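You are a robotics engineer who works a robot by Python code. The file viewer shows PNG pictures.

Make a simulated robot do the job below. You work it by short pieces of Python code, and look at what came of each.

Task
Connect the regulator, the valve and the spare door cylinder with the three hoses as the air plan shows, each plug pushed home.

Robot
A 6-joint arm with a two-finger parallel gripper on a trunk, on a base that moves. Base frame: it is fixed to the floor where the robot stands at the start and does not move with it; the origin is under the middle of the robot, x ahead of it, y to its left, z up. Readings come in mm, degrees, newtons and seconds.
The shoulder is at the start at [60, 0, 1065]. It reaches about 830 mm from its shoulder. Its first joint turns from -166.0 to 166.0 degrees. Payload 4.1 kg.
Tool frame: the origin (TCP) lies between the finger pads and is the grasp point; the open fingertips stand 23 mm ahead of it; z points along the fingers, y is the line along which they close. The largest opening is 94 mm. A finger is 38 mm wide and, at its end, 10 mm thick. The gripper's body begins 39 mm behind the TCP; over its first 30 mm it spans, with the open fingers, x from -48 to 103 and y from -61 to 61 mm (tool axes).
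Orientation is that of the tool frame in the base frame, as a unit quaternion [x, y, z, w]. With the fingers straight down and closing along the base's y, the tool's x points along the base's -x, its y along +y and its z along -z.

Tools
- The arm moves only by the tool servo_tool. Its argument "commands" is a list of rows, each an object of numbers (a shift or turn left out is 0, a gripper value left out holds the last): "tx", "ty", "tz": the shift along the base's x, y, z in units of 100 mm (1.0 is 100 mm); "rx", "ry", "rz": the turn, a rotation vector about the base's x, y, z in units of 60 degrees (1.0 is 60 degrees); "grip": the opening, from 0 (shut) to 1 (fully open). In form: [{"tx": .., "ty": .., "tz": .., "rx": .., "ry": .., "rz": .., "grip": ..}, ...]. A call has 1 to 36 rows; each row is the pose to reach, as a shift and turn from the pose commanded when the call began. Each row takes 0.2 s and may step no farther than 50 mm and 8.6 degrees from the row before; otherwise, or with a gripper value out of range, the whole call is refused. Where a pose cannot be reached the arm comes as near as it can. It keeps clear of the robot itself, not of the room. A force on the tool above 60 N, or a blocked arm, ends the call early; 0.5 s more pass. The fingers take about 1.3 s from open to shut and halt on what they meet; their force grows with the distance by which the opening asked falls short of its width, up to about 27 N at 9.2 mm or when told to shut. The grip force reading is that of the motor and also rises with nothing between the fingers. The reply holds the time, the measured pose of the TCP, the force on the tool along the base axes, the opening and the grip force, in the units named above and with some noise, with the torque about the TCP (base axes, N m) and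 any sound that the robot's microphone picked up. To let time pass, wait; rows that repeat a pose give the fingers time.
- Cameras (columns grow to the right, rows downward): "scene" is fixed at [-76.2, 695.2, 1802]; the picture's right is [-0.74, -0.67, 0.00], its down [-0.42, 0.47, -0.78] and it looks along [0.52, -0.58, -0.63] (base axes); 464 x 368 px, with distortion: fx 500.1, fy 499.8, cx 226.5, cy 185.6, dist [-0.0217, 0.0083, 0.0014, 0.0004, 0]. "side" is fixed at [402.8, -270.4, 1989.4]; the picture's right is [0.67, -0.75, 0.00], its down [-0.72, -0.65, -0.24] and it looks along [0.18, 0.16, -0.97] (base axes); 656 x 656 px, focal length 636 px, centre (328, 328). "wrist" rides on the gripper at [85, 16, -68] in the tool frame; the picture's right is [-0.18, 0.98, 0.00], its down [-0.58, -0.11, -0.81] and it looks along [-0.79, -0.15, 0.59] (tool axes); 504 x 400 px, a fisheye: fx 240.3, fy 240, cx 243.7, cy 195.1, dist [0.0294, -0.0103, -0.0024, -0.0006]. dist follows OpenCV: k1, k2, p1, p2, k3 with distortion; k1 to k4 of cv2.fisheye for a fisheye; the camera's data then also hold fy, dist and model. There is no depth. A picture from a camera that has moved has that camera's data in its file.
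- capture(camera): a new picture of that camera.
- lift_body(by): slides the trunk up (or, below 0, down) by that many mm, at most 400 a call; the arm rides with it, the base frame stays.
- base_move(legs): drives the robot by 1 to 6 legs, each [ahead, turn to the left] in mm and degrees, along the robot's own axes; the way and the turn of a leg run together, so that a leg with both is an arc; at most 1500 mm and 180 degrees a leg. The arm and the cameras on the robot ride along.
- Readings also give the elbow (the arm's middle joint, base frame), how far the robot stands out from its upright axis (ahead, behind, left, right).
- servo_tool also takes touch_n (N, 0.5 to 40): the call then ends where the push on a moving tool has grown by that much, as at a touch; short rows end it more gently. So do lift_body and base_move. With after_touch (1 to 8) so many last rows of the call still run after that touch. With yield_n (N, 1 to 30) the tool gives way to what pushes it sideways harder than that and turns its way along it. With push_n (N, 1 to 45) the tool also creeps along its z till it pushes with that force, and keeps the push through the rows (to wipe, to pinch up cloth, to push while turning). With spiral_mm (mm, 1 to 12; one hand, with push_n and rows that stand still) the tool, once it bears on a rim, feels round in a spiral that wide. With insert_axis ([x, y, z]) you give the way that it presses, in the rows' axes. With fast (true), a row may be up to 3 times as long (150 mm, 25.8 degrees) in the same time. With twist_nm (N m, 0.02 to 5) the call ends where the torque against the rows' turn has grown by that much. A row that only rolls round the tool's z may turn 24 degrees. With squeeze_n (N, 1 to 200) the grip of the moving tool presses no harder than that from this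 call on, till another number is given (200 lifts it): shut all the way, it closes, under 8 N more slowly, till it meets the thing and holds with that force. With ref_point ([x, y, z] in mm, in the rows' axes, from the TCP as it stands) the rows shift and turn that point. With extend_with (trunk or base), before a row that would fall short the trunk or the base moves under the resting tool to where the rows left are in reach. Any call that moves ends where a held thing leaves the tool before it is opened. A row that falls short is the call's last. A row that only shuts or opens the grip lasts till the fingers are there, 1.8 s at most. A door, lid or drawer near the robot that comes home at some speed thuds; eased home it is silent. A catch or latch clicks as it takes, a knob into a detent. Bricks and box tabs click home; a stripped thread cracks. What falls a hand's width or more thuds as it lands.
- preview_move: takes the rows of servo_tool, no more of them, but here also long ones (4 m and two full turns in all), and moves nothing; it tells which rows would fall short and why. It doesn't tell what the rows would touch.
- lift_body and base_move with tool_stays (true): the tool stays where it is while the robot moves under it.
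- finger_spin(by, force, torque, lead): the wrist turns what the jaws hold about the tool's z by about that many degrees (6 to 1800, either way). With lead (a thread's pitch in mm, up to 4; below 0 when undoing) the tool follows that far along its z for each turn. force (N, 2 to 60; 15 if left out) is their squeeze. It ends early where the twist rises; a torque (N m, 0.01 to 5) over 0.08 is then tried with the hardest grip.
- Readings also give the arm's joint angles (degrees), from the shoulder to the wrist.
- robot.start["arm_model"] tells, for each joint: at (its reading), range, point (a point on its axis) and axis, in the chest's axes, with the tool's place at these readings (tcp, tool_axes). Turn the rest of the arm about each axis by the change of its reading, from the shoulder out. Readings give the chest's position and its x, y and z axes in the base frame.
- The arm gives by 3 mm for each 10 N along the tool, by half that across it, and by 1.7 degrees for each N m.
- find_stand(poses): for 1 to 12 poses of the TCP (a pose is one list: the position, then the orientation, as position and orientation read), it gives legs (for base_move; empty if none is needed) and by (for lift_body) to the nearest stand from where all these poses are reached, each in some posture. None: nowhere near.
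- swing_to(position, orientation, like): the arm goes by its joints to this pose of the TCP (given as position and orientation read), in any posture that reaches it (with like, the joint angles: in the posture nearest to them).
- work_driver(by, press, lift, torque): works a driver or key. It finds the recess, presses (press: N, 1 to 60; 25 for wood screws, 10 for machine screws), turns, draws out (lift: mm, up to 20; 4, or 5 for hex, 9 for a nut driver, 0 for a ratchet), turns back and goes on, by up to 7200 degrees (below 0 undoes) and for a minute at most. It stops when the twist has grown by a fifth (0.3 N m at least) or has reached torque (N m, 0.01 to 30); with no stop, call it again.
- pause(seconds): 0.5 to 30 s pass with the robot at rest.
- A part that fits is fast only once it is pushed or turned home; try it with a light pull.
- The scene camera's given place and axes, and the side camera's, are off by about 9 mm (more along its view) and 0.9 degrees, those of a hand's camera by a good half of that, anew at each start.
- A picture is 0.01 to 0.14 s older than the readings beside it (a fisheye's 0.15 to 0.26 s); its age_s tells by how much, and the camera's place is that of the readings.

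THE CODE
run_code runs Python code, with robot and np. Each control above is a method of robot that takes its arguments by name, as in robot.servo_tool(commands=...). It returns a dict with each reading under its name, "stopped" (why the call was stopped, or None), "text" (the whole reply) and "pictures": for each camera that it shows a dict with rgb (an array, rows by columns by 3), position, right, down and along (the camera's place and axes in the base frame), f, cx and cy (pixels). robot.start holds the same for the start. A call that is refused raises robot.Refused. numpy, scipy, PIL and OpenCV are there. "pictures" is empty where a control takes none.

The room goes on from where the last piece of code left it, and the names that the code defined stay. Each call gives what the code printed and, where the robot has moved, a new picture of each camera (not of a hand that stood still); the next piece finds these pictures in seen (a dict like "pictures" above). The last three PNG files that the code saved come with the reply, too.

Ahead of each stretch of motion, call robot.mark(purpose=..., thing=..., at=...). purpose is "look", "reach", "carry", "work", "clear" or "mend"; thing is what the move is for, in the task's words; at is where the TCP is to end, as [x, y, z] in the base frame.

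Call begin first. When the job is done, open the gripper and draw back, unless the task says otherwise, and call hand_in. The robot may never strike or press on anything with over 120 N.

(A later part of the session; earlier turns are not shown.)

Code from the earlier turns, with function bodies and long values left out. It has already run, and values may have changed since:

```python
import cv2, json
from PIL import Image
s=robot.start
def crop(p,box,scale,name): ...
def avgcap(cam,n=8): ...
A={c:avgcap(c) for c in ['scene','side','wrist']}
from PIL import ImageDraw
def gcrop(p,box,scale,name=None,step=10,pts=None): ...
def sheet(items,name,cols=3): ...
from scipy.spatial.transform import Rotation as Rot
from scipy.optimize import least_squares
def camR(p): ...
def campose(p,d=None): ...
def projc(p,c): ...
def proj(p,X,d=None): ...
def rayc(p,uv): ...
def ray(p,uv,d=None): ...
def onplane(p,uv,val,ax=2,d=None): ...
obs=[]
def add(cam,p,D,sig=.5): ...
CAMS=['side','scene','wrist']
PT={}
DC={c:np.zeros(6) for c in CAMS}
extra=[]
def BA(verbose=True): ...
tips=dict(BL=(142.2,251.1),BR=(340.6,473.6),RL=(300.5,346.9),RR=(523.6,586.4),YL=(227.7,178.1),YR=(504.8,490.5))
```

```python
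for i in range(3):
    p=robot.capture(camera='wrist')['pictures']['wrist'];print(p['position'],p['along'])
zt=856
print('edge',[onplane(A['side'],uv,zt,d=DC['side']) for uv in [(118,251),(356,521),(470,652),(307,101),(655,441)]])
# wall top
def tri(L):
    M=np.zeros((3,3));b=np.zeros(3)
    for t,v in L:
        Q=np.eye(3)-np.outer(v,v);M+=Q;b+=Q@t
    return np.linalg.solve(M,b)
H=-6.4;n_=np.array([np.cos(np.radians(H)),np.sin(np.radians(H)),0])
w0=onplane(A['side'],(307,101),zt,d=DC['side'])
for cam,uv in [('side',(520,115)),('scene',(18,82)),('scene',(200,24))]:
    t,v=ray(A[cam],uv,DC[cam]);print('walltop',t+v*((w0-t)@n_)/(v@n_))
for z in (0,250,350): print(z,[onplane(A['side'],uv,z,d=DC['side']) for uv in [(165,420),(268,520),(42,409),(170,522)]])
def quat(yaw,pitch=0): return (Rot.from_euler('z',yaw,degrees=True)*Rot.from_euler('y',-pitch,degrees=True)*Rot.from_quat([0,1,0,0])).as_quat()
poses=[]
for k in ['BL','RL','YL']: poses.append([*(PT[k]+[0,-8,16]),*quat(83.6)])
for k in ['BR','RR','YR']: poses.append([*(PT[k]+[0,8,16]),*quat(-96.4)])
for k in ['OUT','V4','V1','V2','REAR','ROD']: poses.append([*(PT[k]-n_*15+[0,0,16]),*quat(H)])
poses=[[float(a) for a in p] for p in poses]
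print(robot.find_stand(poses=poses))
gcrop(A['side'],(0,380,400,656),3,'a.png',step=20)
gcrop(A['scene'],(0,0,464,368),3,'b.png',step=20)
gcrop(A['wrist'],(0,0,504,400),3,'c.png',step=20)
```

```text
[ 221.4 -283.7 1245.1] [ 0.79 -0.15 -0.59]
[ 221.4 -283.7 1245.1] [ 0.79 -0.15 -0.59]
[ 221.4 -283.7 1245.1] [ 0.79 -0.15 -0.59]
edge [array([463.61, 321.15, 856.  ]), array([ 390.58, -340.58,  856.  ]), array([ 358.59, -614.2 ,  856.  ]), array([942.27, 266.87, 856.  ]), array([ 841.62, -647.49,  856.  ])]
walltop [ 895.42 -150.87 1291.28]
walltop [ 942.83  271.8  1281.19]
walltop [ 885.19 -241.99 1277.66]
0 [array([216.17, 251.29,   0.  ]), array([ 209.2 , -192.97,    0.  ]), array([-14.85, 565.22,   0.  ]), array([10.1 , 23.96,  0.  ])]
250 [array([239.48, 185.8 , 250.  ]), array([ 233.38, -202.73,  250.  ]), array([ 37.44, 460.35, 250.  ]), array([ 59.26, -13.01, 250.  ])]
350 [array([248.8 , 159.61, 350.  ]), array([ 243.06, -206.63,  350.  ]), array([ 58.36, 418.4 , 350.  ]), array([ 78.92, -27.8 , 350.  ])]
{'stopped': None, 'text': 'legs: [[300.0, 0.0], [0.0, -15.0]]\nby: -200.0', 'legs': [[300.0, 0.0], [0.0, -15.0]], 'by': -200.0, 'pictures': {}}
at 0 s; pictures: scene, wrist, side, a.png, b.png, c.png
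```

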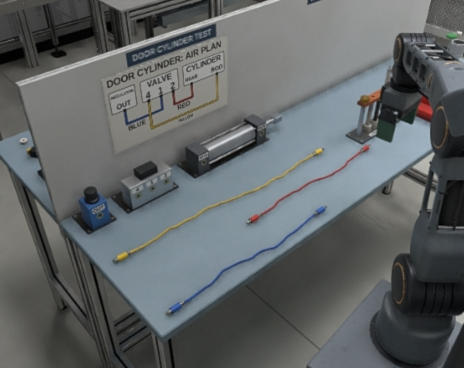

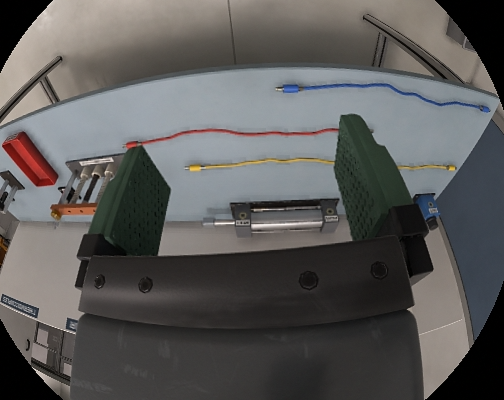

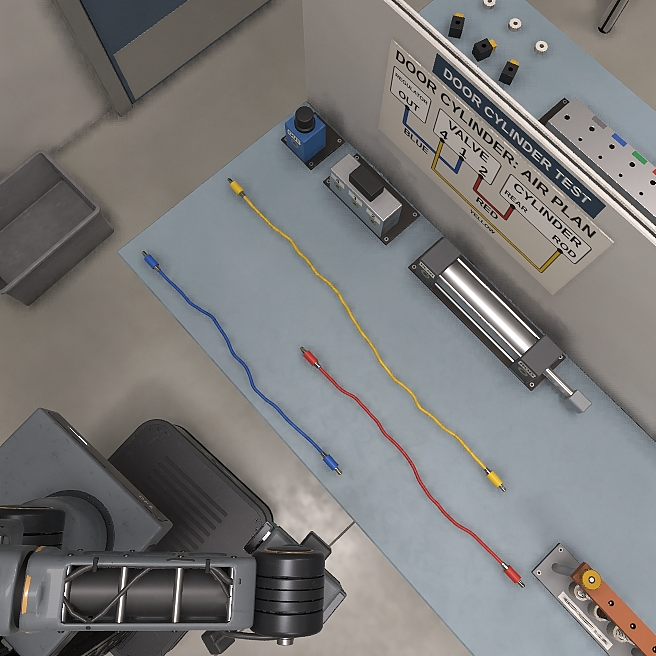

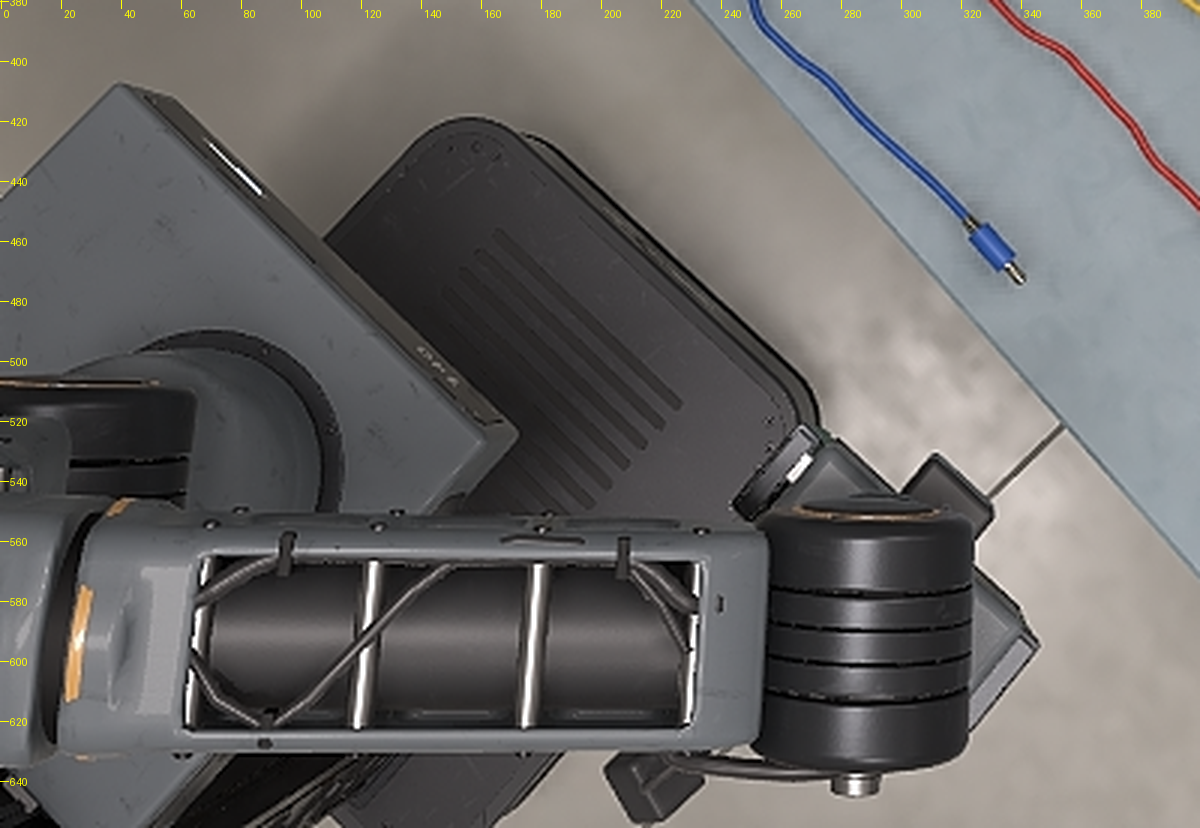

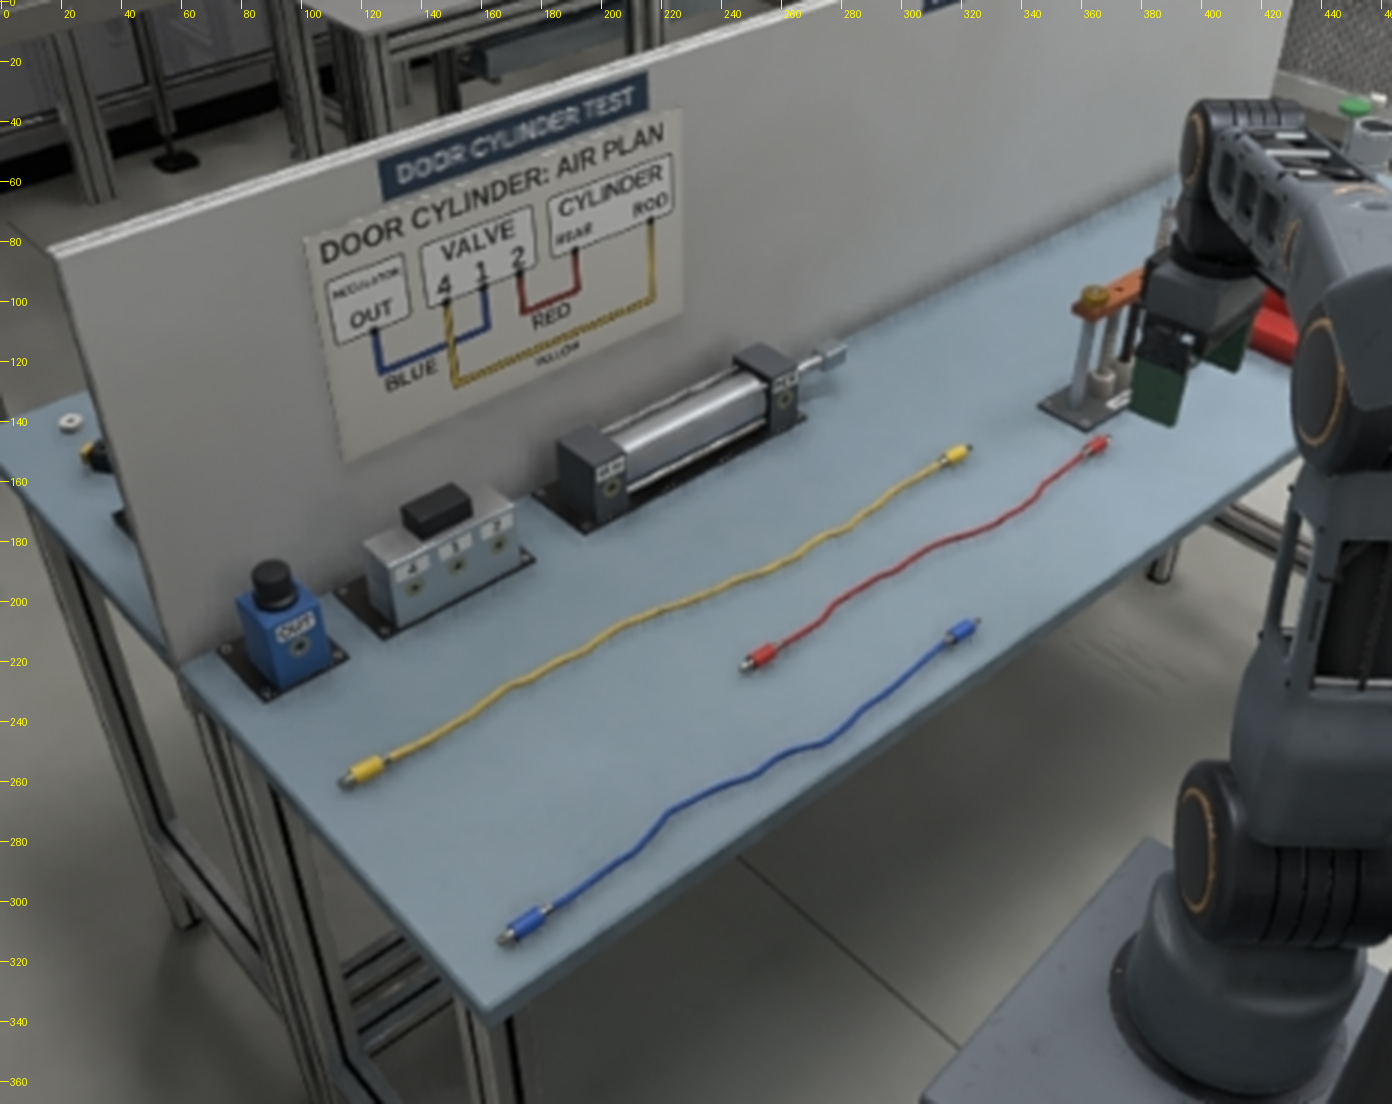

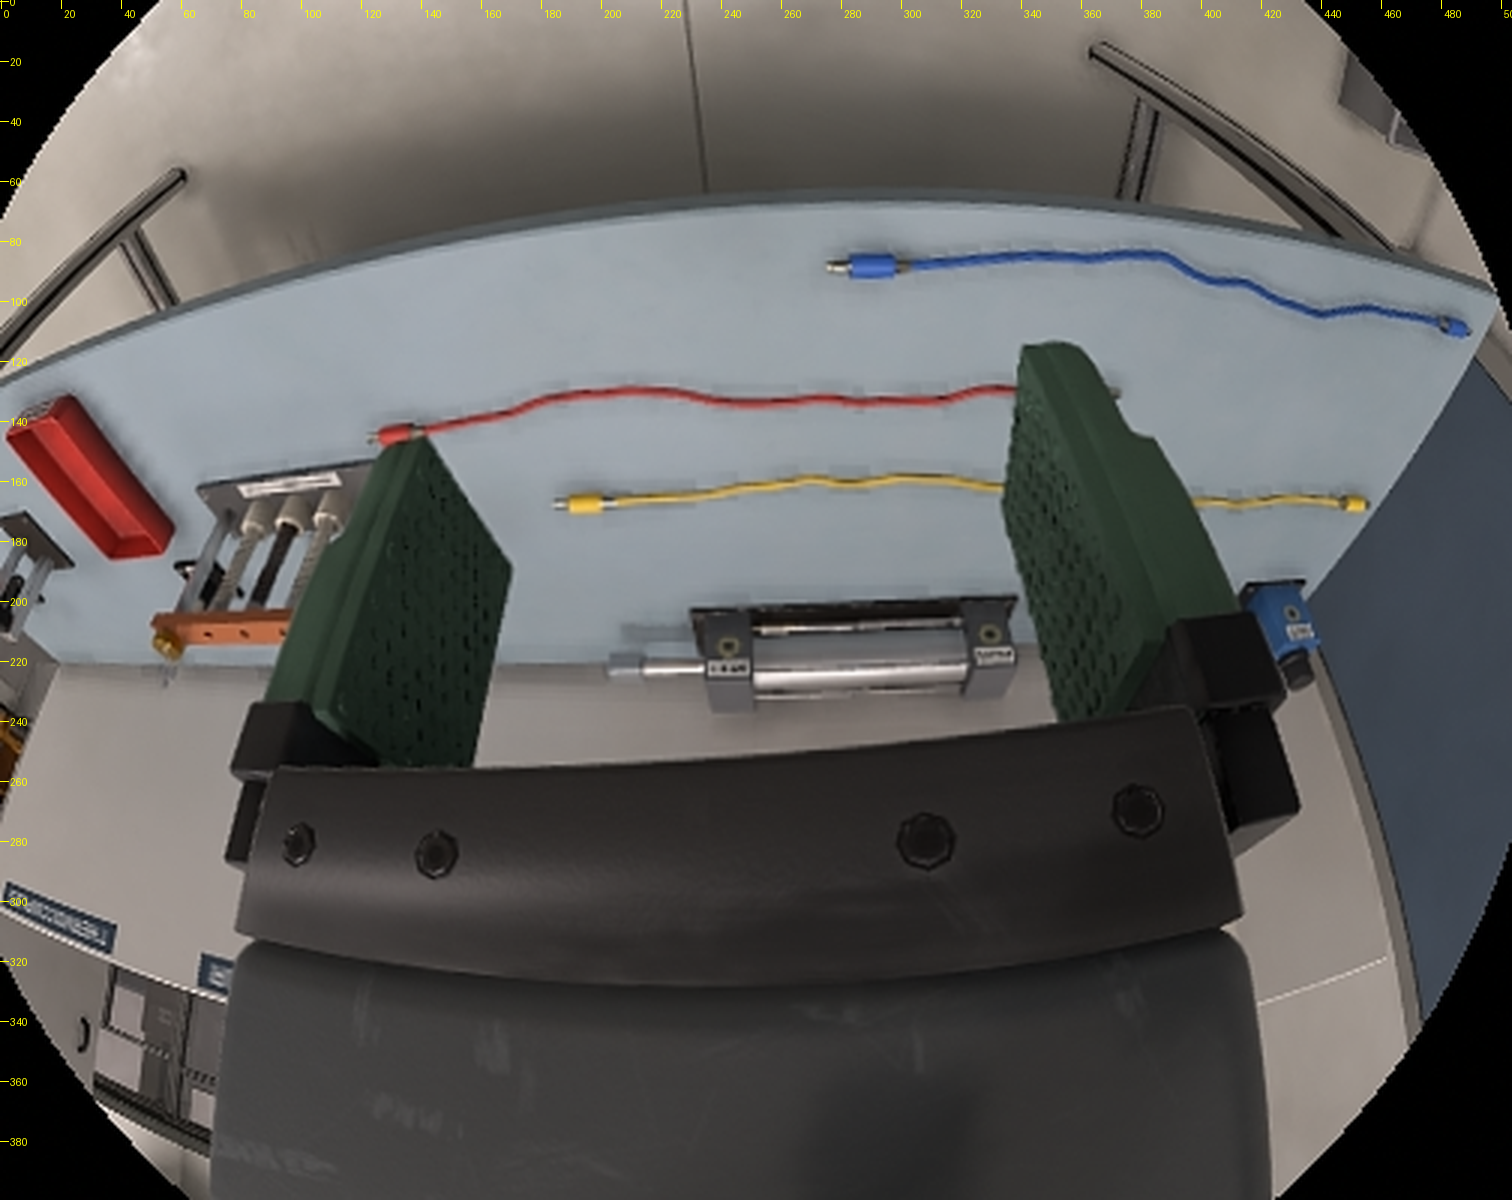

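```python
print('legs',[onplane(A['wrist'],uv,0,d=DC['wrist']) for uv in [(365,16),(59,58)]])
print('plat',tri([ray(A['side'],(39,407),DC['side']),ray(A['scene'],(382,279),DC['scene'])]))
print([onplane(A['side'],uv,800,d=DC['side']) for uv in [(39,407),(172,523)]])
print('fixture knob',tri([ray(A['side'],(592,579),DC['side']),ray(A['scene'],(365,98),DC['scene'])]))
print('reg knob',tri([ray(A['side'],(303.5,114),DC['side']),ray(A['scene'],(90,191),DC['scene'])]))
print('valve top corner',tri([ray(A['side'],(382,220),DC['side']),ray(A['scene'],(171,167.5),DC['scene'])]))
print('valve coil corner',tri([ray(A['side'],(371,194),DC['side']),ray(A['scene'],(156.3,165.5),DC['scene'])]))
print('cyl top corner',tri([ray(A['side'],(419,257.5),DC['side']),ray(A['scene'],(197.3,155),DC['scene'])]))
p=A['wrist'];Rt=Rot.from_quat(s['orientation']).as_matrix();T=np.array(s['position'])
print('cam in tool',Rt.T@(p['position']-T))
for x in(19,-19):
    for y in (47,-47): print(x,y,proj(p,T+Rt@np.array([x,y,23.])))
```

```text
legs [array([509.55, 275.2 ,   0.  ]), array([  328.63, -1425.97,     0.  ])]
plat [ 165.68   92.5  1099.51]
[array([151.28, 236.67, 800.  ]), array([168.56, -98.26, 800.  ])]
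fixture knob [ 556.7  -642.63 1005.19]
reg knob [865.34 201.4  965.84]
valve top corner [812.28 -33.59 937.42]
valve coil corner [827.32   7.23 960.36]
cyl top corner [ 801.39 -128.31  936.08]
cam in tool [ 87.1  16.1 -67.3]
19 47 [336.42 116.52]
19 -47 [148.58 144.33]
-19 47 [330.39 170.13]
-19 -47 [176.23 188.33]
at 0 s; pictures: none, as the robot has not moved
```

```python
print('plat',tri([ray(A['side'],(172,523),DC['side']),ray(A['scene'],(382,279),DC['scene'])]))
robot.mark(purpose='reach',thing='yellow hose',at=[473,-344,1178])
r=robot.base_move(legs=[[200,-6.4]])
print(r['text'])
```

```text
plat [ 181.25 -112.87  887.73]
time: 1.6
position: [473.4, -342.9, 1176.6]
orientation: [0.056, 0.998, 0.0, 0.001]
contact_force: [-1.2, 0.6, -0.5]
moment: [0.02, -0.04, -0.01]
width: 94.0
grip_force: 0.0
joint angles: [50.4, 2.7, 0.0, 97.0, 0.0, 80.3, -50.4]
elbow: [286.1, -60.3, 1374.7]
trunk travel left (down, up): [-495.0, 95.0]
robot x, y, heading: [197.9, -9.5, -6.6]
stands out: [359.0, 255.0, 268.0, 361.0]
chest position: [200.6, -10.5, 1065.5]
chest axes: [[0.994, -0.1096, 0.0007], [0.1096, 0.994, 0.0], [-0.0007, 0.0001, 1.0]]
at 2 s; pictures: scene, wrist, side
```

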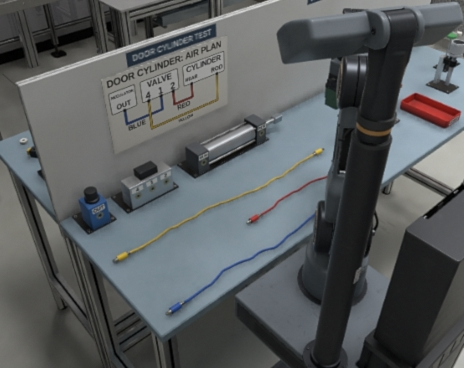

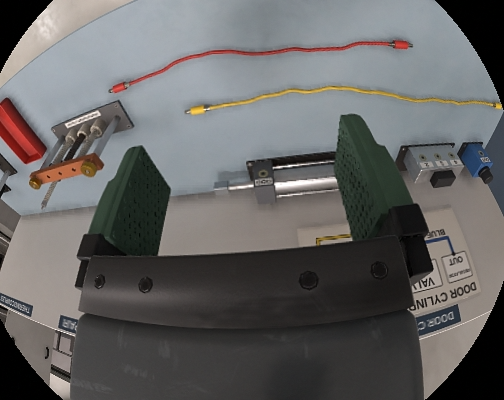

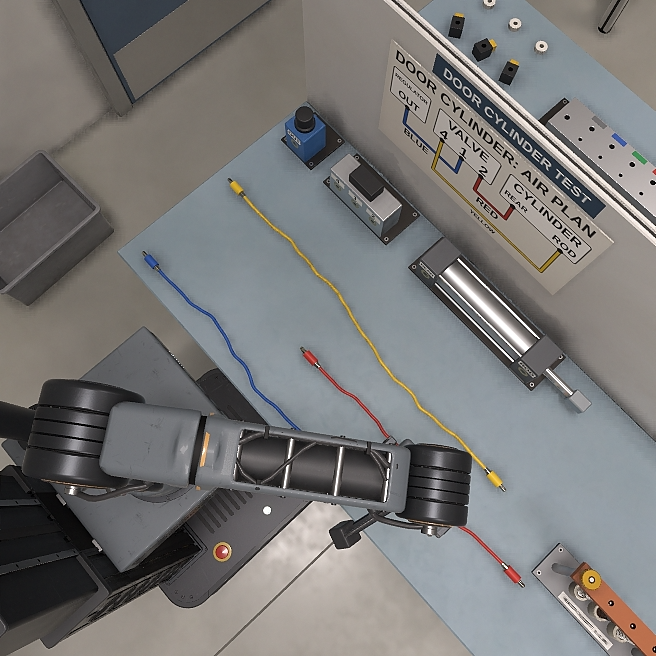

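```python
cur=r
def wcap(n=6):
    p=avgcap('wrist',n);p['T']=np.array(cur['position']);p['Rt']=Rot.from_quat(cur['orientation']).as_matrix();return p
W1=wcap()
print(cur['orientation'],W1['Rt'].T@(W1['position']-W1['T']),W1['position'],W1['right'].tolist())
ks=['RR','YR','RL','ROD','V1','OUT']
def look(p,ks,r=20,sc=11,name='a.png'):
    it=[]
    for k in ks:
        uv=proj(p,PT[k],DC['wrist']);u,v=int(uv[0]),int(uv[1]);print(k,uv,'box',(u-r,v-r))
        it.append((p,u,v,r,sc,[proj(p,PT[j],DC['wrist']) for j in PT]))
    sheet(it,name,cols=min(3,len(ks)))
look(W1,ks)
```

```text
[0.056, 0.998, 0.0, 0.001] [ 87.07  15.75 -69.17] [ 388.5 -317.5 1245.6] [0.292, 0.9564, 0.0006]
RR [118.96  87.02] box (98, 67)
YR [197.45 109.26] box (177, 89)
RL [399.56  44.06] box (379, 24)
ROD [262.5  172.44] box (242, 152)
V1 [436.4  155.34] box (416, 135)
OUT [479.61 152.28] box (459, 132)
at 2 s; pictures: a.png
```

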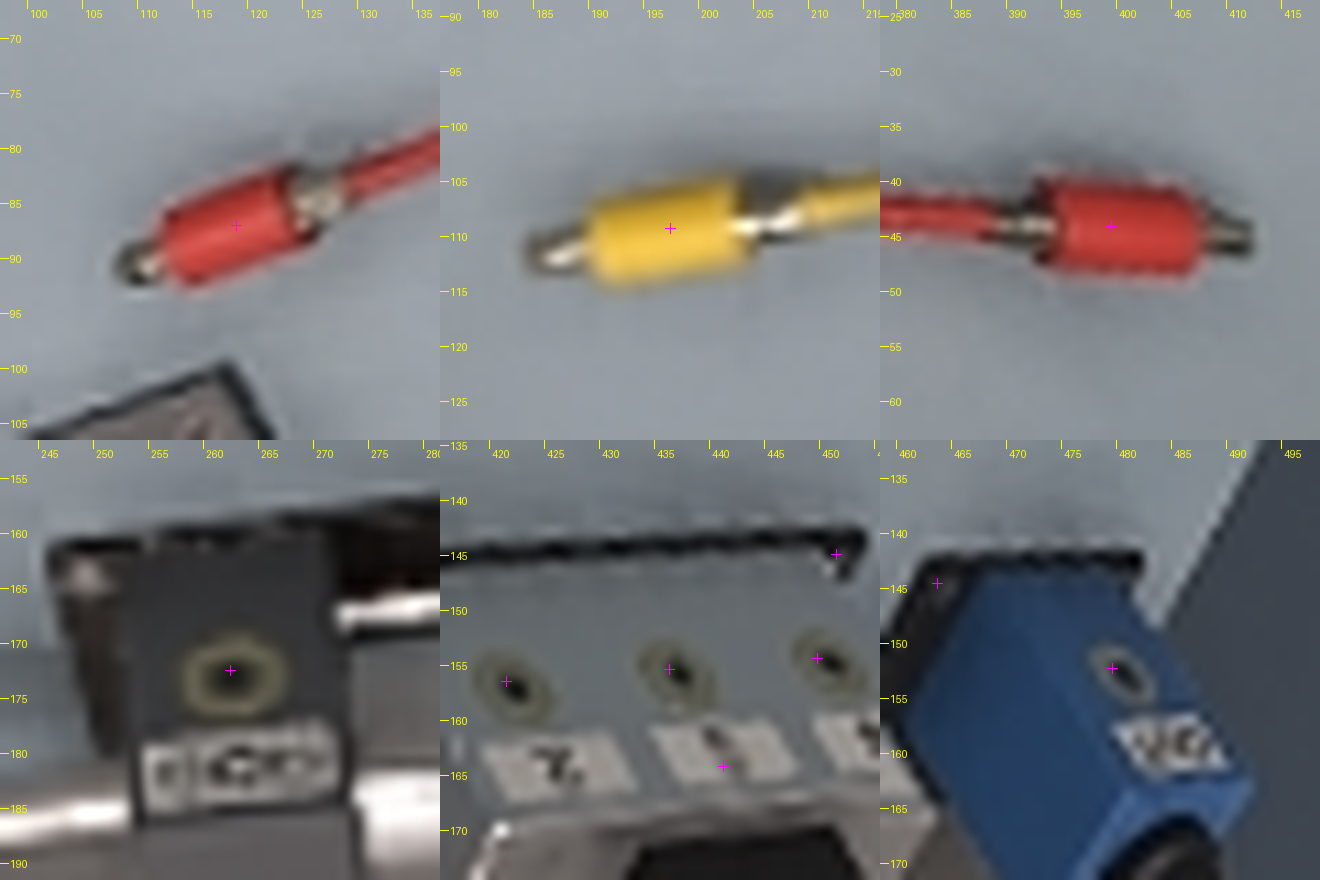

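```python
add('wrist',W1,dict(RR=(118.4,87.0),YR=(197.4,109.5),RL=(400,44.4),ROD=(262.8,172.9),V2=(422.2,157.1),V1=(437.1,155.9),V4=(450.8,154.8),OUT=(480.6,152.8)))
from scipy.interpolate import PchipInterpolator
CMD=dict(p=np.array([473.4,-342.7,1177.2]),yaw=-6.35,g=94.)
LOG=[]
def u_(yaw): return np.array([np.cos(np.radians(yaw)),np.sin(np.radians(yaw)),0.])
def yaw_of(r):
    M=Rot.from_quat(r['orientation']).as_matrix();return np.degrees(np.arctan2(-M[1,0],-M[0,0]))
def mkrows(wps,vmax=42,wmax=7.5,nmin=2,tail=0):
    # wps: list of (xyz,yaw,opening); smooth path through them
    Q=np.array([[*CMD['p'],CMD['yaw'],CMD['g']]]+[[*w[0],w[1],w[2]] for w in wps],float)
    def cost(dQ): return np.maximum.reduce([np.linalg.norm(dQ[:,:3],axis=1)/vmax,np.abs(dQ[:,3])/wmax,np.abs(dQ[:,4])/14.])+1e-9
    t=np.r_[0,np.cumsum(cost(np.diff(Q,axis=0)))]
    f=PchipInterpolator(t,Q);tt=np.linspace(0,t[-1],600);S=np.r_[0,np.cumsum(cost(np.diff(f(tt),axis=0)))]
    n=max(nmin,int(np.ceil(S[-1]+1.5)))
    w=np.minimum(1,np.minimum(np.arange(1,n+1),np.arange(n,0,-1))/2.5);sv=np.cumsum(w)/w.sum()*S[-1]
    R=f(np.interp(sv,S,tt));R[-1]=Q[-1]
    R=np.vstack([R]+[R[-1:]]*tail)
    return R
def torows(R):
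    return [dict(tx=float(q[0]-CMD['p'][0])/100,ty=float(q[1]-CMD['p'][1])/100,tz=float(q[2]-CMD['p'][2])/100,rz=float(q[3]-CMD['yaw'])/60,grip=float(np.clip(q[4]/94,0,1))) for q in R]
def run(R,quiet=False,**kw):
    global cur
    R=np.array(R,float)
    r=robot.servo_tool(commands=torows(R),**kw);cur=r
    CMD.update(p=R[-1,:3].copy(),yaw=R[-1,3],g=R[-1,4])
    e=np.array(r['position'])-CMD['p']
    LOG.append((dict(CMD),{k:v for k,v in r.items() if k!='pictures'}))
    if r['stopped'] or kw.get('push_n') or kw.get('yield_n') or not quiet: print(r['text'])
    print('rows',len(R),'cmd',CMD['p'],'err',e,'yawerr',round(yaw_of(r)-CMD['yaw'],2),'F',r['contact_force'],'w',r['width'],'stopped',r['stopped'])
    return r
def go(wps,vmax=42,wmax=7.5,nmin=2,tail=0,**kw): return run(mkrows(wps,vmax,wmax,nmin,tail),**kw)
def prev(wps): print(robot.preview_move(commands=torows(mkrows(wps)))['text'])
yw=-96.8
hov=PT['YR']-u_(yw)*9+[0,0,16+45]
wps=[(hov,yw,44)]
prev(wps)
robot.mark(purpose='reach',thing='yellow hose plug',at=(hov-[0,0,45]).tolist())
go(wps)
```

```text
every row is in reach
time: 5.2
position: [602.5, -463.2, 925.2]
orientation: [0.749, 0.663, 0.0, 0.001]
contact_force: [-0.3, 0.1, -0.3]
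moment: [-0.01, -0.02, -0.01]
width: 43.0
grip_force: 0.0
joint angles: [46.2, 48.1, 0.0, 73.4, 0.1, 58.3, 44.3]
elbow: [417.6, -221.6, 1245.6]
joints allow a turn about the tool's z of: [120.0, -210.0]
trunk travel left (down, up): [-495.0, 95.0]
robot x, y, heading: [197.6, -9.5, -6.6]
stands out: [504.0, 255.0, 268.0, 461.0]
chest position: [201.1, -10.6, 1065.5]
chest axes: [[0.9939, -0.1103, -0.0001], [0.1103, 0.9939, 0.0001], [0.0001, -0.0001, 1.0]]
rows 14 cmd [ 602.31 -464.23  924.97] err [0.19 1.03 0.23] yawerr -0.17 F [-0.3, 0.1, -0.3] w 43.0 stopped None
at 5 s; pictures: scene, wrist, side
```

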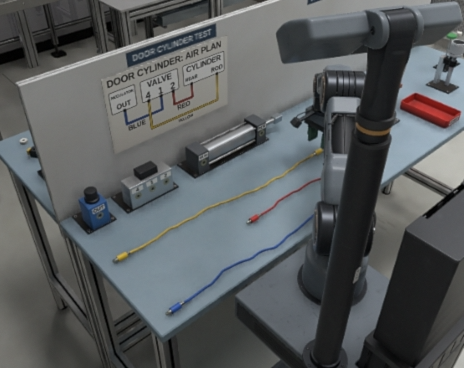

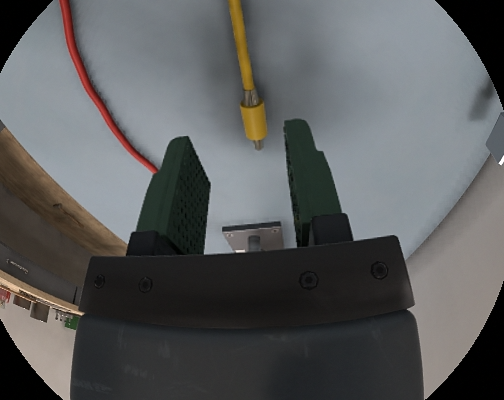

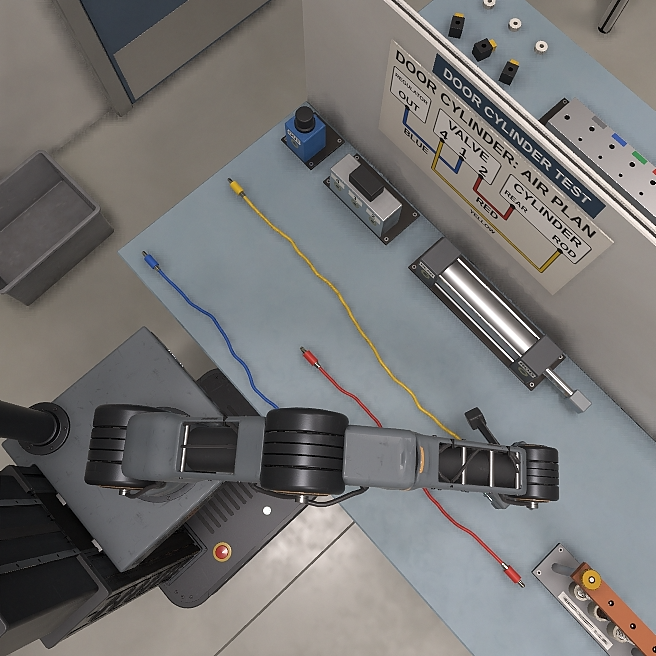

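```python
def wcap(n=6):
    p=avgcap('wrist',n);p['T']=np.array(cur['position']);p['Rt']=Rot.from_quat(cur['orientation']).as_matrix();p['cmd']=(CMD['p'].copy(),CMD['yaw']);p['w']=cur['width']
    Rc=Rot.from_quat(quat(CMD['yaw'])).as_matrix()
    print('cam in tool (read)',p['Rt'].T@(p['position']-p['T']),'(cmd)',Rc.T@(p['position']-CMD['p']))
    return p
W2=wcap()
print(proj(W2,PT['YR'],DC['wrist']))
gcrop(W2,(225,75,285,160),12,'a.png',step=5,pts=[proj(W2,PT['YR'],DC['wrist'])])
gcrop(W2,(120,100,360,270),6,'b.png',pts=[proj(W2,W2['T']+W2['Rt']@np.array([x,y,23.])) for x in (19,-19) for y in (21.7,-21.7)])
sheet([(A['side'],548,560,25,10),(A['scene'],360,135,25,10),(W1,122,113,25,10)],'c.png')
```

```text
cam in tool (read) [ 84.78  16.12 -67.59] (cmd) [ 85.87  16.34 -67.73]
[245.93 123.74]
at 5 s; pictures: a.png, b.png, c.png
```

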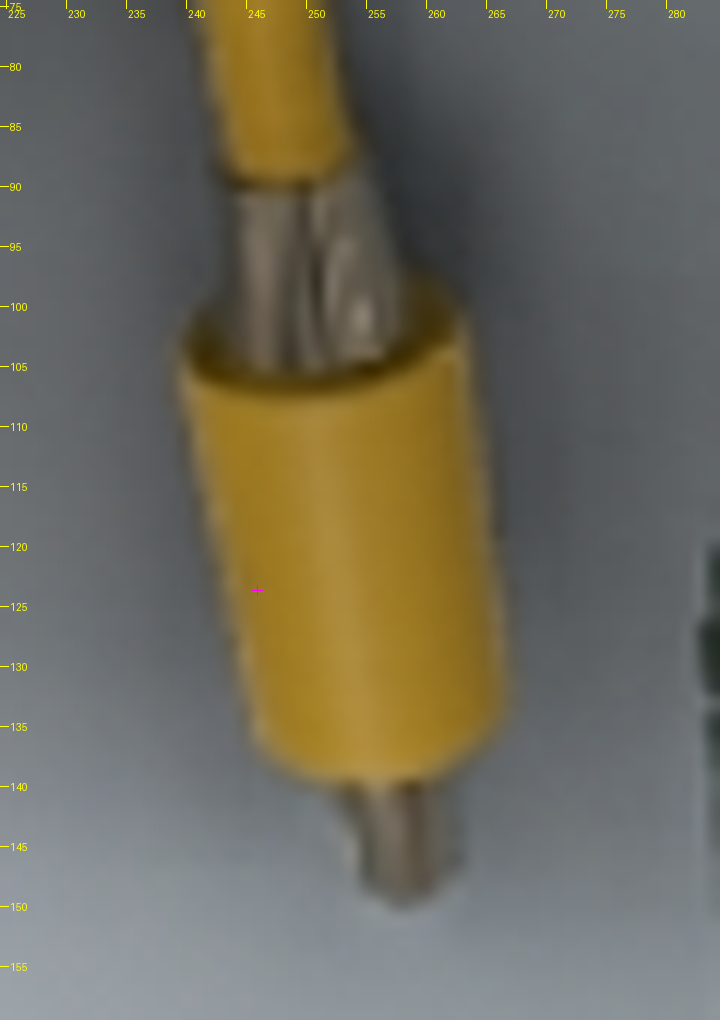

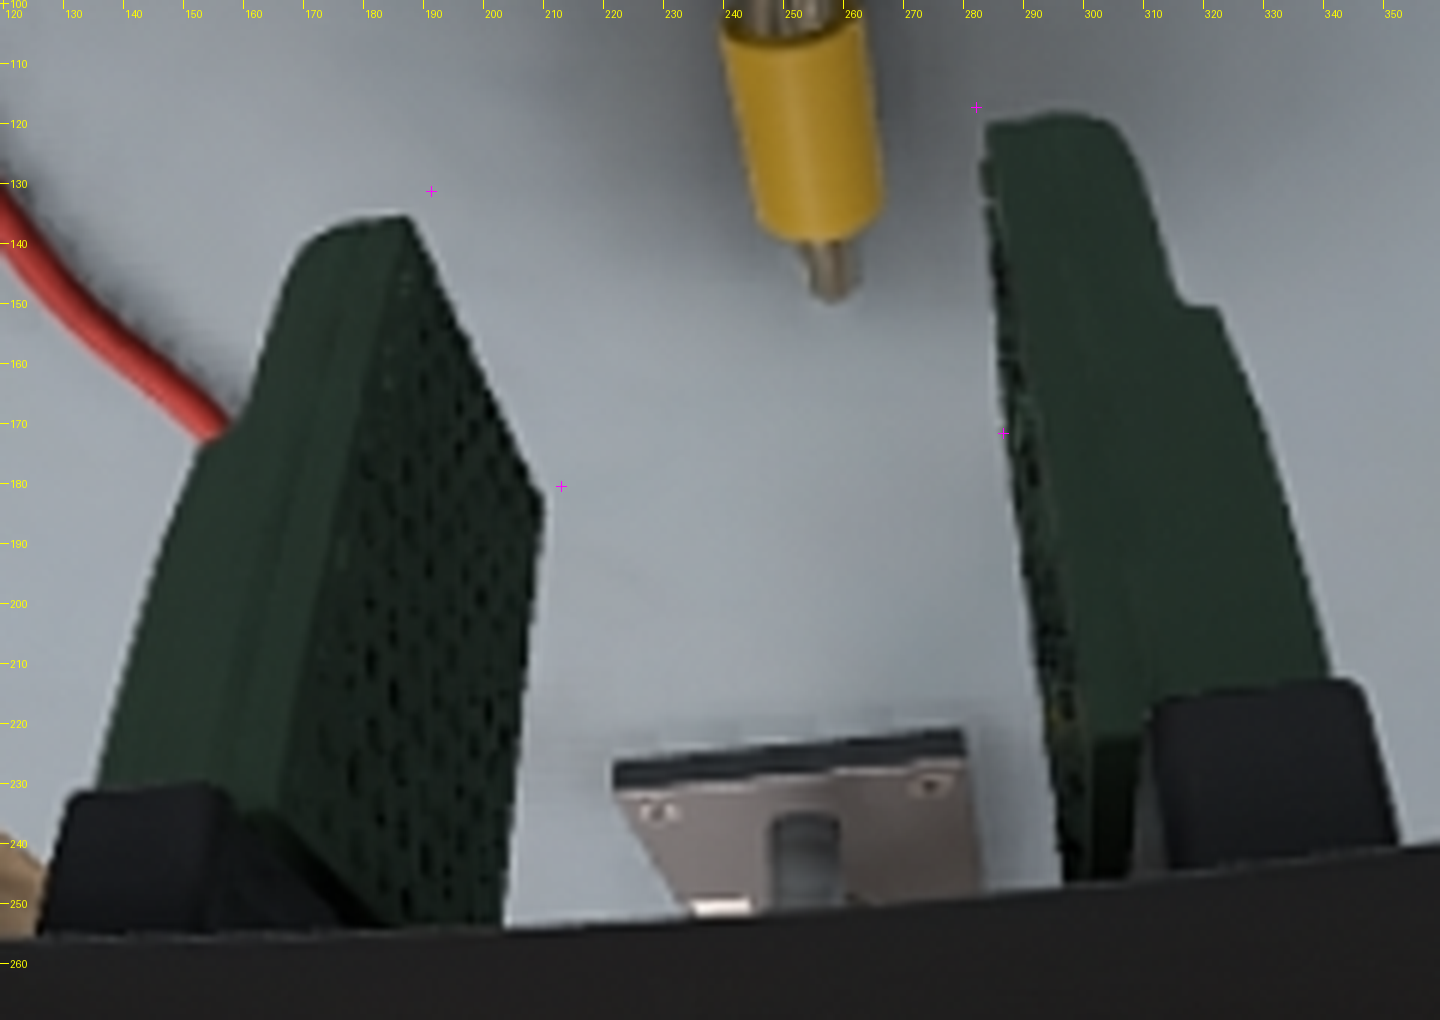

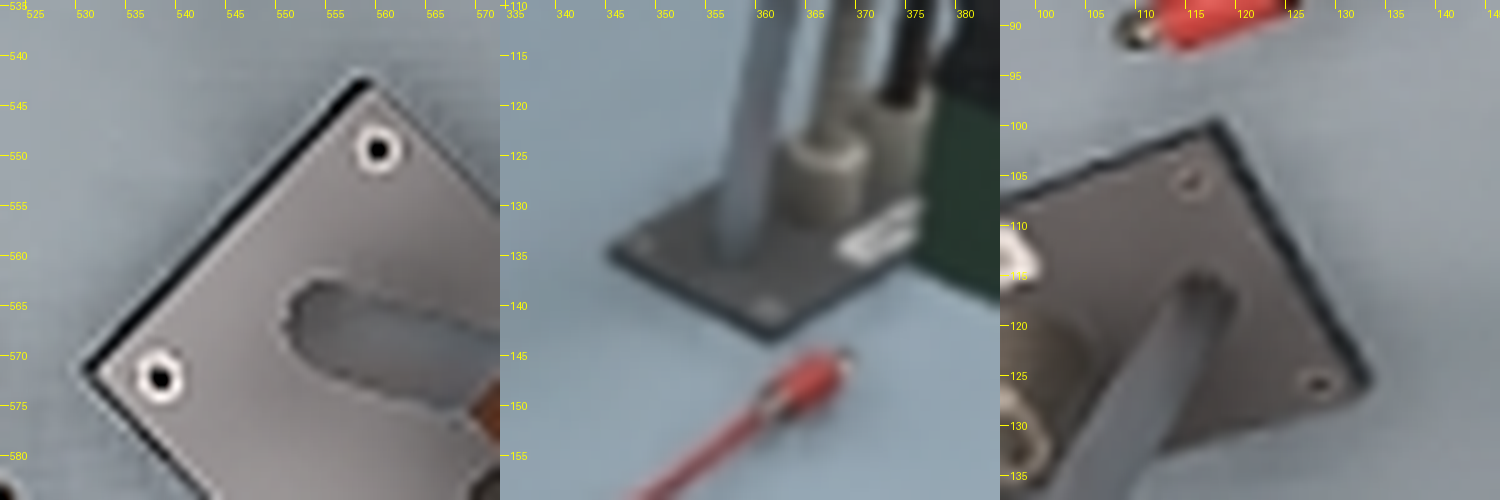

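```python
add('side',A['side'],dict(f1=(538.6,572.4),f2=(560.4,549.5)))
add('scene',A['scene'],dict(f1=(361.4,140.4),f2=(348.8,134)))
add('wrist',W1,dict(f1=(115.5,105.5),f2=(128.4,125.9)))
add('wrist',W2,dict(f1=(229.3,234.8),f2=(274.5,230.3),YR=(253.9,118.3)))
W0=A['wrist'];W0['T']=np.array(s['position']);W0['Rt']=Rot.from_quat(s['orientation']).as_matrix()
Rct=Rot.from_matrix([p['Rt'].T@camR(p) for p in (W0,W1,W2)]);print((Rct*Rct.mean().inv()).as_rotvec(degrees=True));Rct=Rct.mean().as_matrix()
TC=dict({k:W0[k] for k in('f','fy','cx','cy','dist','model')},position=np.array([85.4,16,-68.]),right=Rct[:,0],down=Rct[:,1],along=Rct[:,2])
fobs=[(1,47,(339.5,115.2)),(1,-47,(141.8,146.5)),(-1,-47,(170.2,189.2)),(-1,47,(333.2,167.8)),(1,21.7,(283.8,119.8)),(1,-21.7,(187.5,135.5)),(-1,-21.7,(209.8,181.5))]
GR=[['BL','BR','RL','RR','YL','YR'],['s1','s2','s3','s4','s5'],['V4','V1','V2','OUT','REAR','ROD']]
def BA(verbose=True,fs=1.2):
    names=sorted({o[2] for o in obs});views=[]
    for o in obs:
        if not any(o[1] is v[1] for v in views): views.append((o[0],o[1]))
    VO=[(c,p,[o for o in obs if o[1] is p]) for c,p in views];nv=len(VO);N=len(names)
    for n in names:
        if n not in PT: PT[n]=tri([ray(o[1],o[3],DC[o[0]]) for o in obs if o[2]==n])
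    pre=[(camR(p),np.array(p['position']),[names.index(o[2]) for o in L],np.array([o[3] for o in L]),np.array([o[4] for o in L])[:,None]) for c,p,L in VO]
    x0=np.r_[np.concatenate([DC[c] for c in CAMS]),np.concatenate([PT[n] for n in names]),np.zeros(6*nv),19,23,1]
    def unp(x): return {c:x[6*i:6*i+6] for i,c in enumerate(CAMS)},x[18:18+3*N].reshape(-1,3),x[18+3*N:-3].reshape(-1,6),x[-3:]
    def res(x,show=False):
        D,X,V,F=unp(x);r=[];Xd=dict(zip(names,X))
        for (c,p,L),(R,t,ix,uv,sg),v in zip(VO,pre,V):
            d=D[c]+(v if c=='wrist' else 0)
            e=projc(p,(X[ix]-t-R@d[:3])@(R@cv2.Rodrigues(np.radians(d[3:]))[0]))-uv
            r.append((e/sg).ravel());r.append(v/np.array([.6,.6,.6,.08,.08,.08]))
            if show: print(c,v,[(o[2],ee.round(1)) for o,ee in zip(L,e) if abs(ee).max()>1.6*o[4]])
        for c in CAMS: r.append(D[c]/(np.array([5,5,8,.5,.5,.5])*(.55 if c=='wrist' else 1)))
        for grp in GR:
            z=np.array([Xd[g][2] for g in grp]); r.append((z-z.mean())/.3)
        e=proj(TC,np.array([[a*F[0],y+np.sign(y)*F[2],F[1]] for a,y,_ in fobs]),D['wrist'])-np.array([f[2] for f in fobs])
        if show: print('finger',F,e.round(1).tolist())
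        r.append(e.ravel()/fs);r.append((F-[19,23,1])/[1,.8,1.5])
        for ex in extra: r.append(np.atleast_1d(ex(D,Xd)))
        return np.concatenate(r)
    o=least_squares(res,x0,loss='soft_l1',f_scale=2.)
    D,X,V,F=unp(o.x);DC.update(D);PT.update(zip(names,X))
    for (c,p,L),v in zip(VO,V): p['v']=v
    SD,SX,_,_=unp(np.sqrt(np.diag(np.linalg.pinv(o.jac.T@o.jac))))
    if verbose:
        for c in CAMS: print(c,D[c],'+-',SD[c])
        for n,a,b in zip(names,X,SX):
            if n[0].isupper(): print(n,a,'+-',b)
        res(o.x,True);print('cost',o.cost)
BA(fs=100);BA()
```

```text
[[ 0.05 -0.    0.07]
 [-0.03  0.02 -0.04]
 [-0.02 -0.01 -0.03]]
side [-0.44 -0.48 -4.45  0.19  0.11  0.36] +- [4.02 4.01 3.92 0.21 0.21 0.18]
scene [ 0.42  0.66  1.59 -0.27 -0.69 -0.1 ] +- [4.07 4.23 5.76 0.18 0.15 0.18]
wrist [ 0.71  0.77  4.43 -0.08 -0.11 -0.05] +- [1.26 2.4  2.09 0.2  0.17 0.14]
BL [494.75 256.06 862.65] +- [2.53 2.81 3.56]
BR [ 440.05 -242.7   862.7 ] +- [1.42 1.2  3.56]
OUT [843.79 204.55 899.15] +- [2.87 2.95 3.89]
REAR [ 804.21 -150.66  899.14] +- [2.02 1.91 3.89]
RL [555.26 -92.62 862.69] +- [1.71 1.62 3.56]
ROD [ 777.51 -393.27  899.12] +- [1.7  1.58 3.89]
RR [ 503.12 -591.88  862.69] +- [1.32 1.54 3.56]
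V1 [825.59  36.06 899.16] +- [2.41 2.41 3.89]
V2 [820.19 -11.41 899.16] +- [2.29 2.26 3.89]
V4 [830.56  82.8  899.14] +- [2.53 2.56 3.89]
YL [711.6  240.53 862.72] +- [2.74 2.9  3.58]
YR [ 606.61 -474.36  862.67] +- [1.18 1.16 3.57]
side [-0. -0. -0. -0.  0. -0.] []
scene [-0.  0.  0. -0. -0.  0.] []
wrist [-0.05  0.07 -0.23 -0.01  0.    0.01] []
wrist [ 0.11 -0.14  0.33  0.01 -0.02 -0.01] []
wrist [-0.03  0.11 -0.02 -0.01  0.01 -0.01] []
finger [19. 23.  1.] [[1.2, -7.7], [-0.1, -8.7], [0.8, -5.1], [0.7, -3.2], [1.5, -7.2], [-0.0, -7.6], [0.6, -2.7]]
cost 7.150064179861187
side [-0.87 -0.25 -3.81  0.22  0.11  0.4 ] +- [4.01 3.94 3.24 0.2  0.2  0.17]
scene [-0.64  2.01 -0.84 -0.33 -0.69 -0.09] +- [4.01 4.19 5.32 0.17 0.15 0.17]
wrist [ 1.22 -2.17  5.4  -0.13 -0.14 -0.  ] +- [0.41 0.78 1.35 0.17 0.15 0.13]
BL [495.32 258.06 858.97] +- [2.17 2.46 1.87]
BR [ 440.07 -242.02  859.02] +- [1.12 1.05 1.86]
OUT [845.34 206.26 895.68] +- [2.59 2.51 2.28]
REAR [ 805.33 -149.96  895.66] +- [1.76 1.65 2.28]
RL [555.72 -91.59 859.01] +- [1.39 1.4  1.86]
ROD [ 778.35 -393.19  895.65] +- [1.4  1.47 2.27]
RR [ 503.04 -592.09  859.01] +- [1.07 1.52 1.87]
V1 [826.92  37.29 895.68] +- [2.16 2.05 2.27]
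V2 [821.47 -10.3  895.68] +- [2.03 1.92 2.27]
V4 [831.95  84.17 895.66] +- [2.27 2.18 2.28]
YL [712.83 242.42 859.04] +- [2.43 2.48 1.88]
YR [ 606.98 -474.3   858.97] +- [0.72 1.13 1.85]
side [-0. -0.  0.  0.  0. -0.] []
scene [-0.  0.  0. -0. -0.  0.] []
wrist [-0.    0.06 -0.22 -0.    0.01  0.  ] []
wrist [ 0.11 -0.01  0.43 -0.01 -0.02 -0.02] []
wrist [-0.16  0.12  0.05 -0.01 -0.   -0.01] []
finger [17.82 22.77  0.42] [[0.3, -0.1], [-0.2, -1.7], [-0.4, -1.4], [0.1, 0.6], [0.0, 0.7], [0.2, -0.2], [-0.1, 1.1]]
cost 11.274247611153168
at 5 s; pictures: none, as the robot has not moved
```

```python
from scipy.ndimage import map_coordinates
from scipy.spatial import ConvexHull
def axis_of(yaw,pit=0): return u_(yaw)*np.cos(np.radians(pit))+np.array([0,0,np.sin(np.radians(pit))])
def circ(c,a,r,n=48):
    e1=np.cross([0,0,1.],a);e1/=np.linalg.norm(e1);e2=np.cross(a,e1);t=np.linspace(0,2*np.pi,n,endpoint=False)
    return c+r*(np.outer(np.cos(t),e1)+np.outer(np.sin(t),e2))
def dW(p): return DC['wrist']+p.get('v',0)
def chroma(p,col):
    I=p['rgb'].astype(float);R,G,B=I[...,0],I[...,1],I[...,2];S=R+G+B+60
    return {'Y':(R+G-2*B)/S,'R':(2*R-G-B)/S,'B':(2*B-R-G)/S}[col]
def hullpts(p,c,a,L,r,d):
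    uv=proj(p,np.vstack([circ(c-a*L/2,a,r),circ(c+a*L/2,a,r)]),d);return uv,ConvexHull(uv)
PL=dict(L=26.,r=7.5,stem=13.,sr=3.7)
def draw(p,curves,box,sc,name=None):
    im=gcrop(p,box,sc,step=10);d=ImageDraw.Draw(im)
    for cv_ in curves:
        for u,v in np.atleast_2d(cv_):
            x=(u-box[0]+.5)*sc;y=(v-box[1]+.5)*sc;d.ellipse([x-1,y-1,x+1,y+1],fill=(0,255,0))
    if name: im.save(name)
    return im
def plugcurves(p,c,a,d,L=None,r=None):
    L=L or PL['L'];r=r or PL['r']
    return [proj(p,circ(c+a*x,a,rr),d) for x,rr in [(-L/2,r),(L/2,r),(L/2+PL['stem'],PL['sr']),(-L/2-10,4.5)]]
def fitplug(p,col,c0,yaw0,free=False,name='a.png',d=None,freez=False):
    d=dW(p) if d is None else d
    C=chroma(p,col);uv0=proj(p,c0,d);u0,v0=int(uv0[0]),int(uv0[1]);R=55
    sub=cv2.resize(C[v0-R:v0+R,u0-R:u0+R],None,fx=4,fy=4,interpolation=cv2.INTER_CUBIC)
    th=(np.median(C[v0-3:v0+4,u0-3:u0+4])+np.median(sub))/2
    cs,_=cv2.findContours((sub>th).astype(np.uint8),cv2.RETR_EXTERNAL,cv2.CHAIN_APPROX_NONE)
    cc=max(cs,key=lambda c:cv2.pointPolygonTest(c,(R*4.,R*4.),True));pts=(cc[::3,0]+.5)/4-.5+[u0-R,v0-R]
    def un(x): return np.array([x[0],x[1],x[5] if freez else c0[2]]),axis_of(x[2]),(x[3] if free else PL['L']),(x[4] if free else PL['r'])
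    def res(x):
        uv,h=hullpts(p,*un(x),d);return (pts@h.equations[:,:2].T+h.equations[:,2]).max(1)
    x=np.array([c0[0],c0[1],yaw0,PL['L'],PL['r'],c0[2]])
    for fs,l in((2,'soft_l1'),(.5,'cauchy')): o=least_squares(res,x,loss=l,f_scale=fs);x=o.x
    c,a,L,r=un(x);print('plug',c,'yaw %.1f L %.1f r %.2f medres %.2f'%(x[2],L,r,np.median(abs(o.fun))))
    draw(p,plugcurves(p,c,a,d,L,r),(u0-40,v0-50,u0+40,v0+45),9,name)
    return c,x[2],L,r
fitplug(W2,'Y',PT['YR'],-96.8,free=True)
print(np.degrees(np.arctan2(*(PT['OUT']-PT['ROD'])[:2])))
n_=u_(-6.4);t_=u_(83.6)
for k in GR[2]: print(k,PT[k]@n_,PT[k]@t_)
```

```text
plug [ 606.92 -474.83  858.97] yaw -98.7 L 24.1 r 7.20 medres 0.17
6.376586983051088
V4 817.3832314068644 176.38028714173853
V1 817.6114347495635 129.2382562786441
V2 817.4991604901685 81.3278794309227
OUT 817.0791314763301 299.2005731351471
REAR 817.0267191421889 -59.25176409766569
ROD 817.3256103875667 -303.97673620543355
at 5 s; pictures: a.png
```

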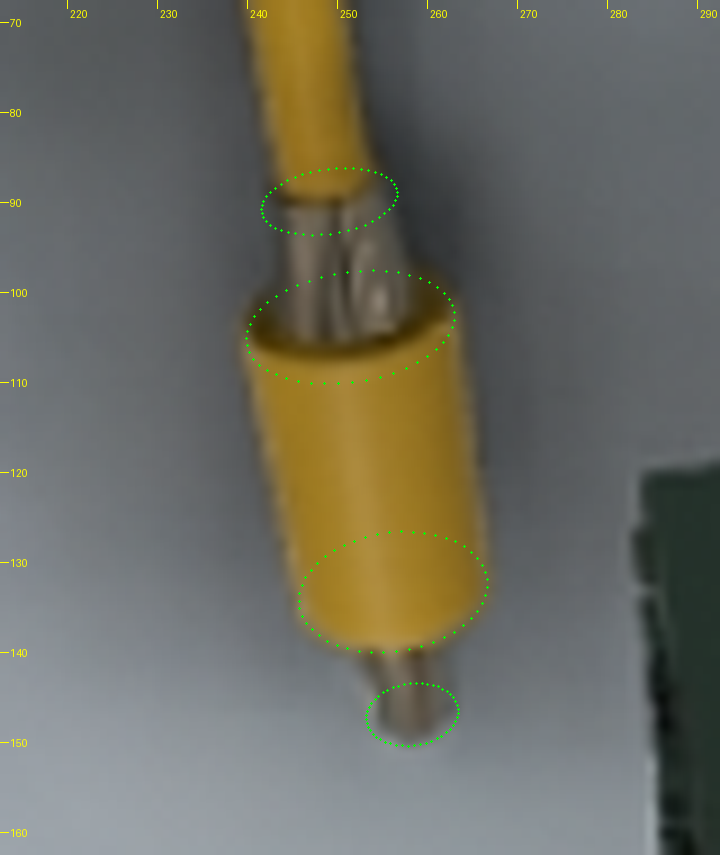

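```python
yw=-97.8;c=np.array([607.0,-474.0,859])
g=c-u_(yw)*11;g[2]=877.5
robot.mark(purpose='reach',thing='yellow hose plug',at=g.tolist())
go([(g+[0,0,12],yw,36),(g,yw,32)],vmax=14)
W3=wcap()
PL['r']=7.25
fitplug(W3,'Y',c,yw,free=True)
gcrop(W3,(150,90,330,260),6,'b.png',pts=[proj(TC,np.array([x,y,22.8]),DC['wrist']) for x in (17.8,-17.8) for y in (16.4,-16.4)])
```

```text
time: 6.9
position: [608.2, -463.2, 878.3]
orientation: [0.754, 0.657, 0.001, 0.001]
contact_force: [-0.1, -0.3, -0.1]
moment: [0.0, -0.02, 0.01]
width: 31.0
grip_force: 0.0
joint angles: [45.7, 53.1, 0.0, 72.9, 0.1, 53.9, 45.9]
elbow: [430.3, -229.1, 1221.1]
joints allow a turn about the tool's z of: [120.0, -210.0]
trunk travel left (down, up): [-495.0, 95.0]
robot x, y, heading: [197.6, -9.5, -6.6]
stands out: [511.0, 255.0, 268.0, 460.0]
chest position: [201.1, -10.5, 1065.5]
chest axes: [[0.9939, -0.1103, 0.0], [0.1103, 0.9939, 0.0], [0.0, 0.0, 1.0]]
rows 5 cmd [ 608.49 -463.1   877.5 ] err [-0.29 -0.1   0.8 ] yawerr -0.07 F [-0.1, -0.3, -0.1] w 31.0 stopped None
cam in tool (read) [ 85.76  15.1  -67.94] (cmd) [ 85.59  14.73 -68.8 ]
plug [ 606.72 -473.54  859.  ] yaw -98.7 L 25.0 r 6.98 medres 0.29
at 7 s; pictures: scene, wrist, side, a.png, b.png
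```

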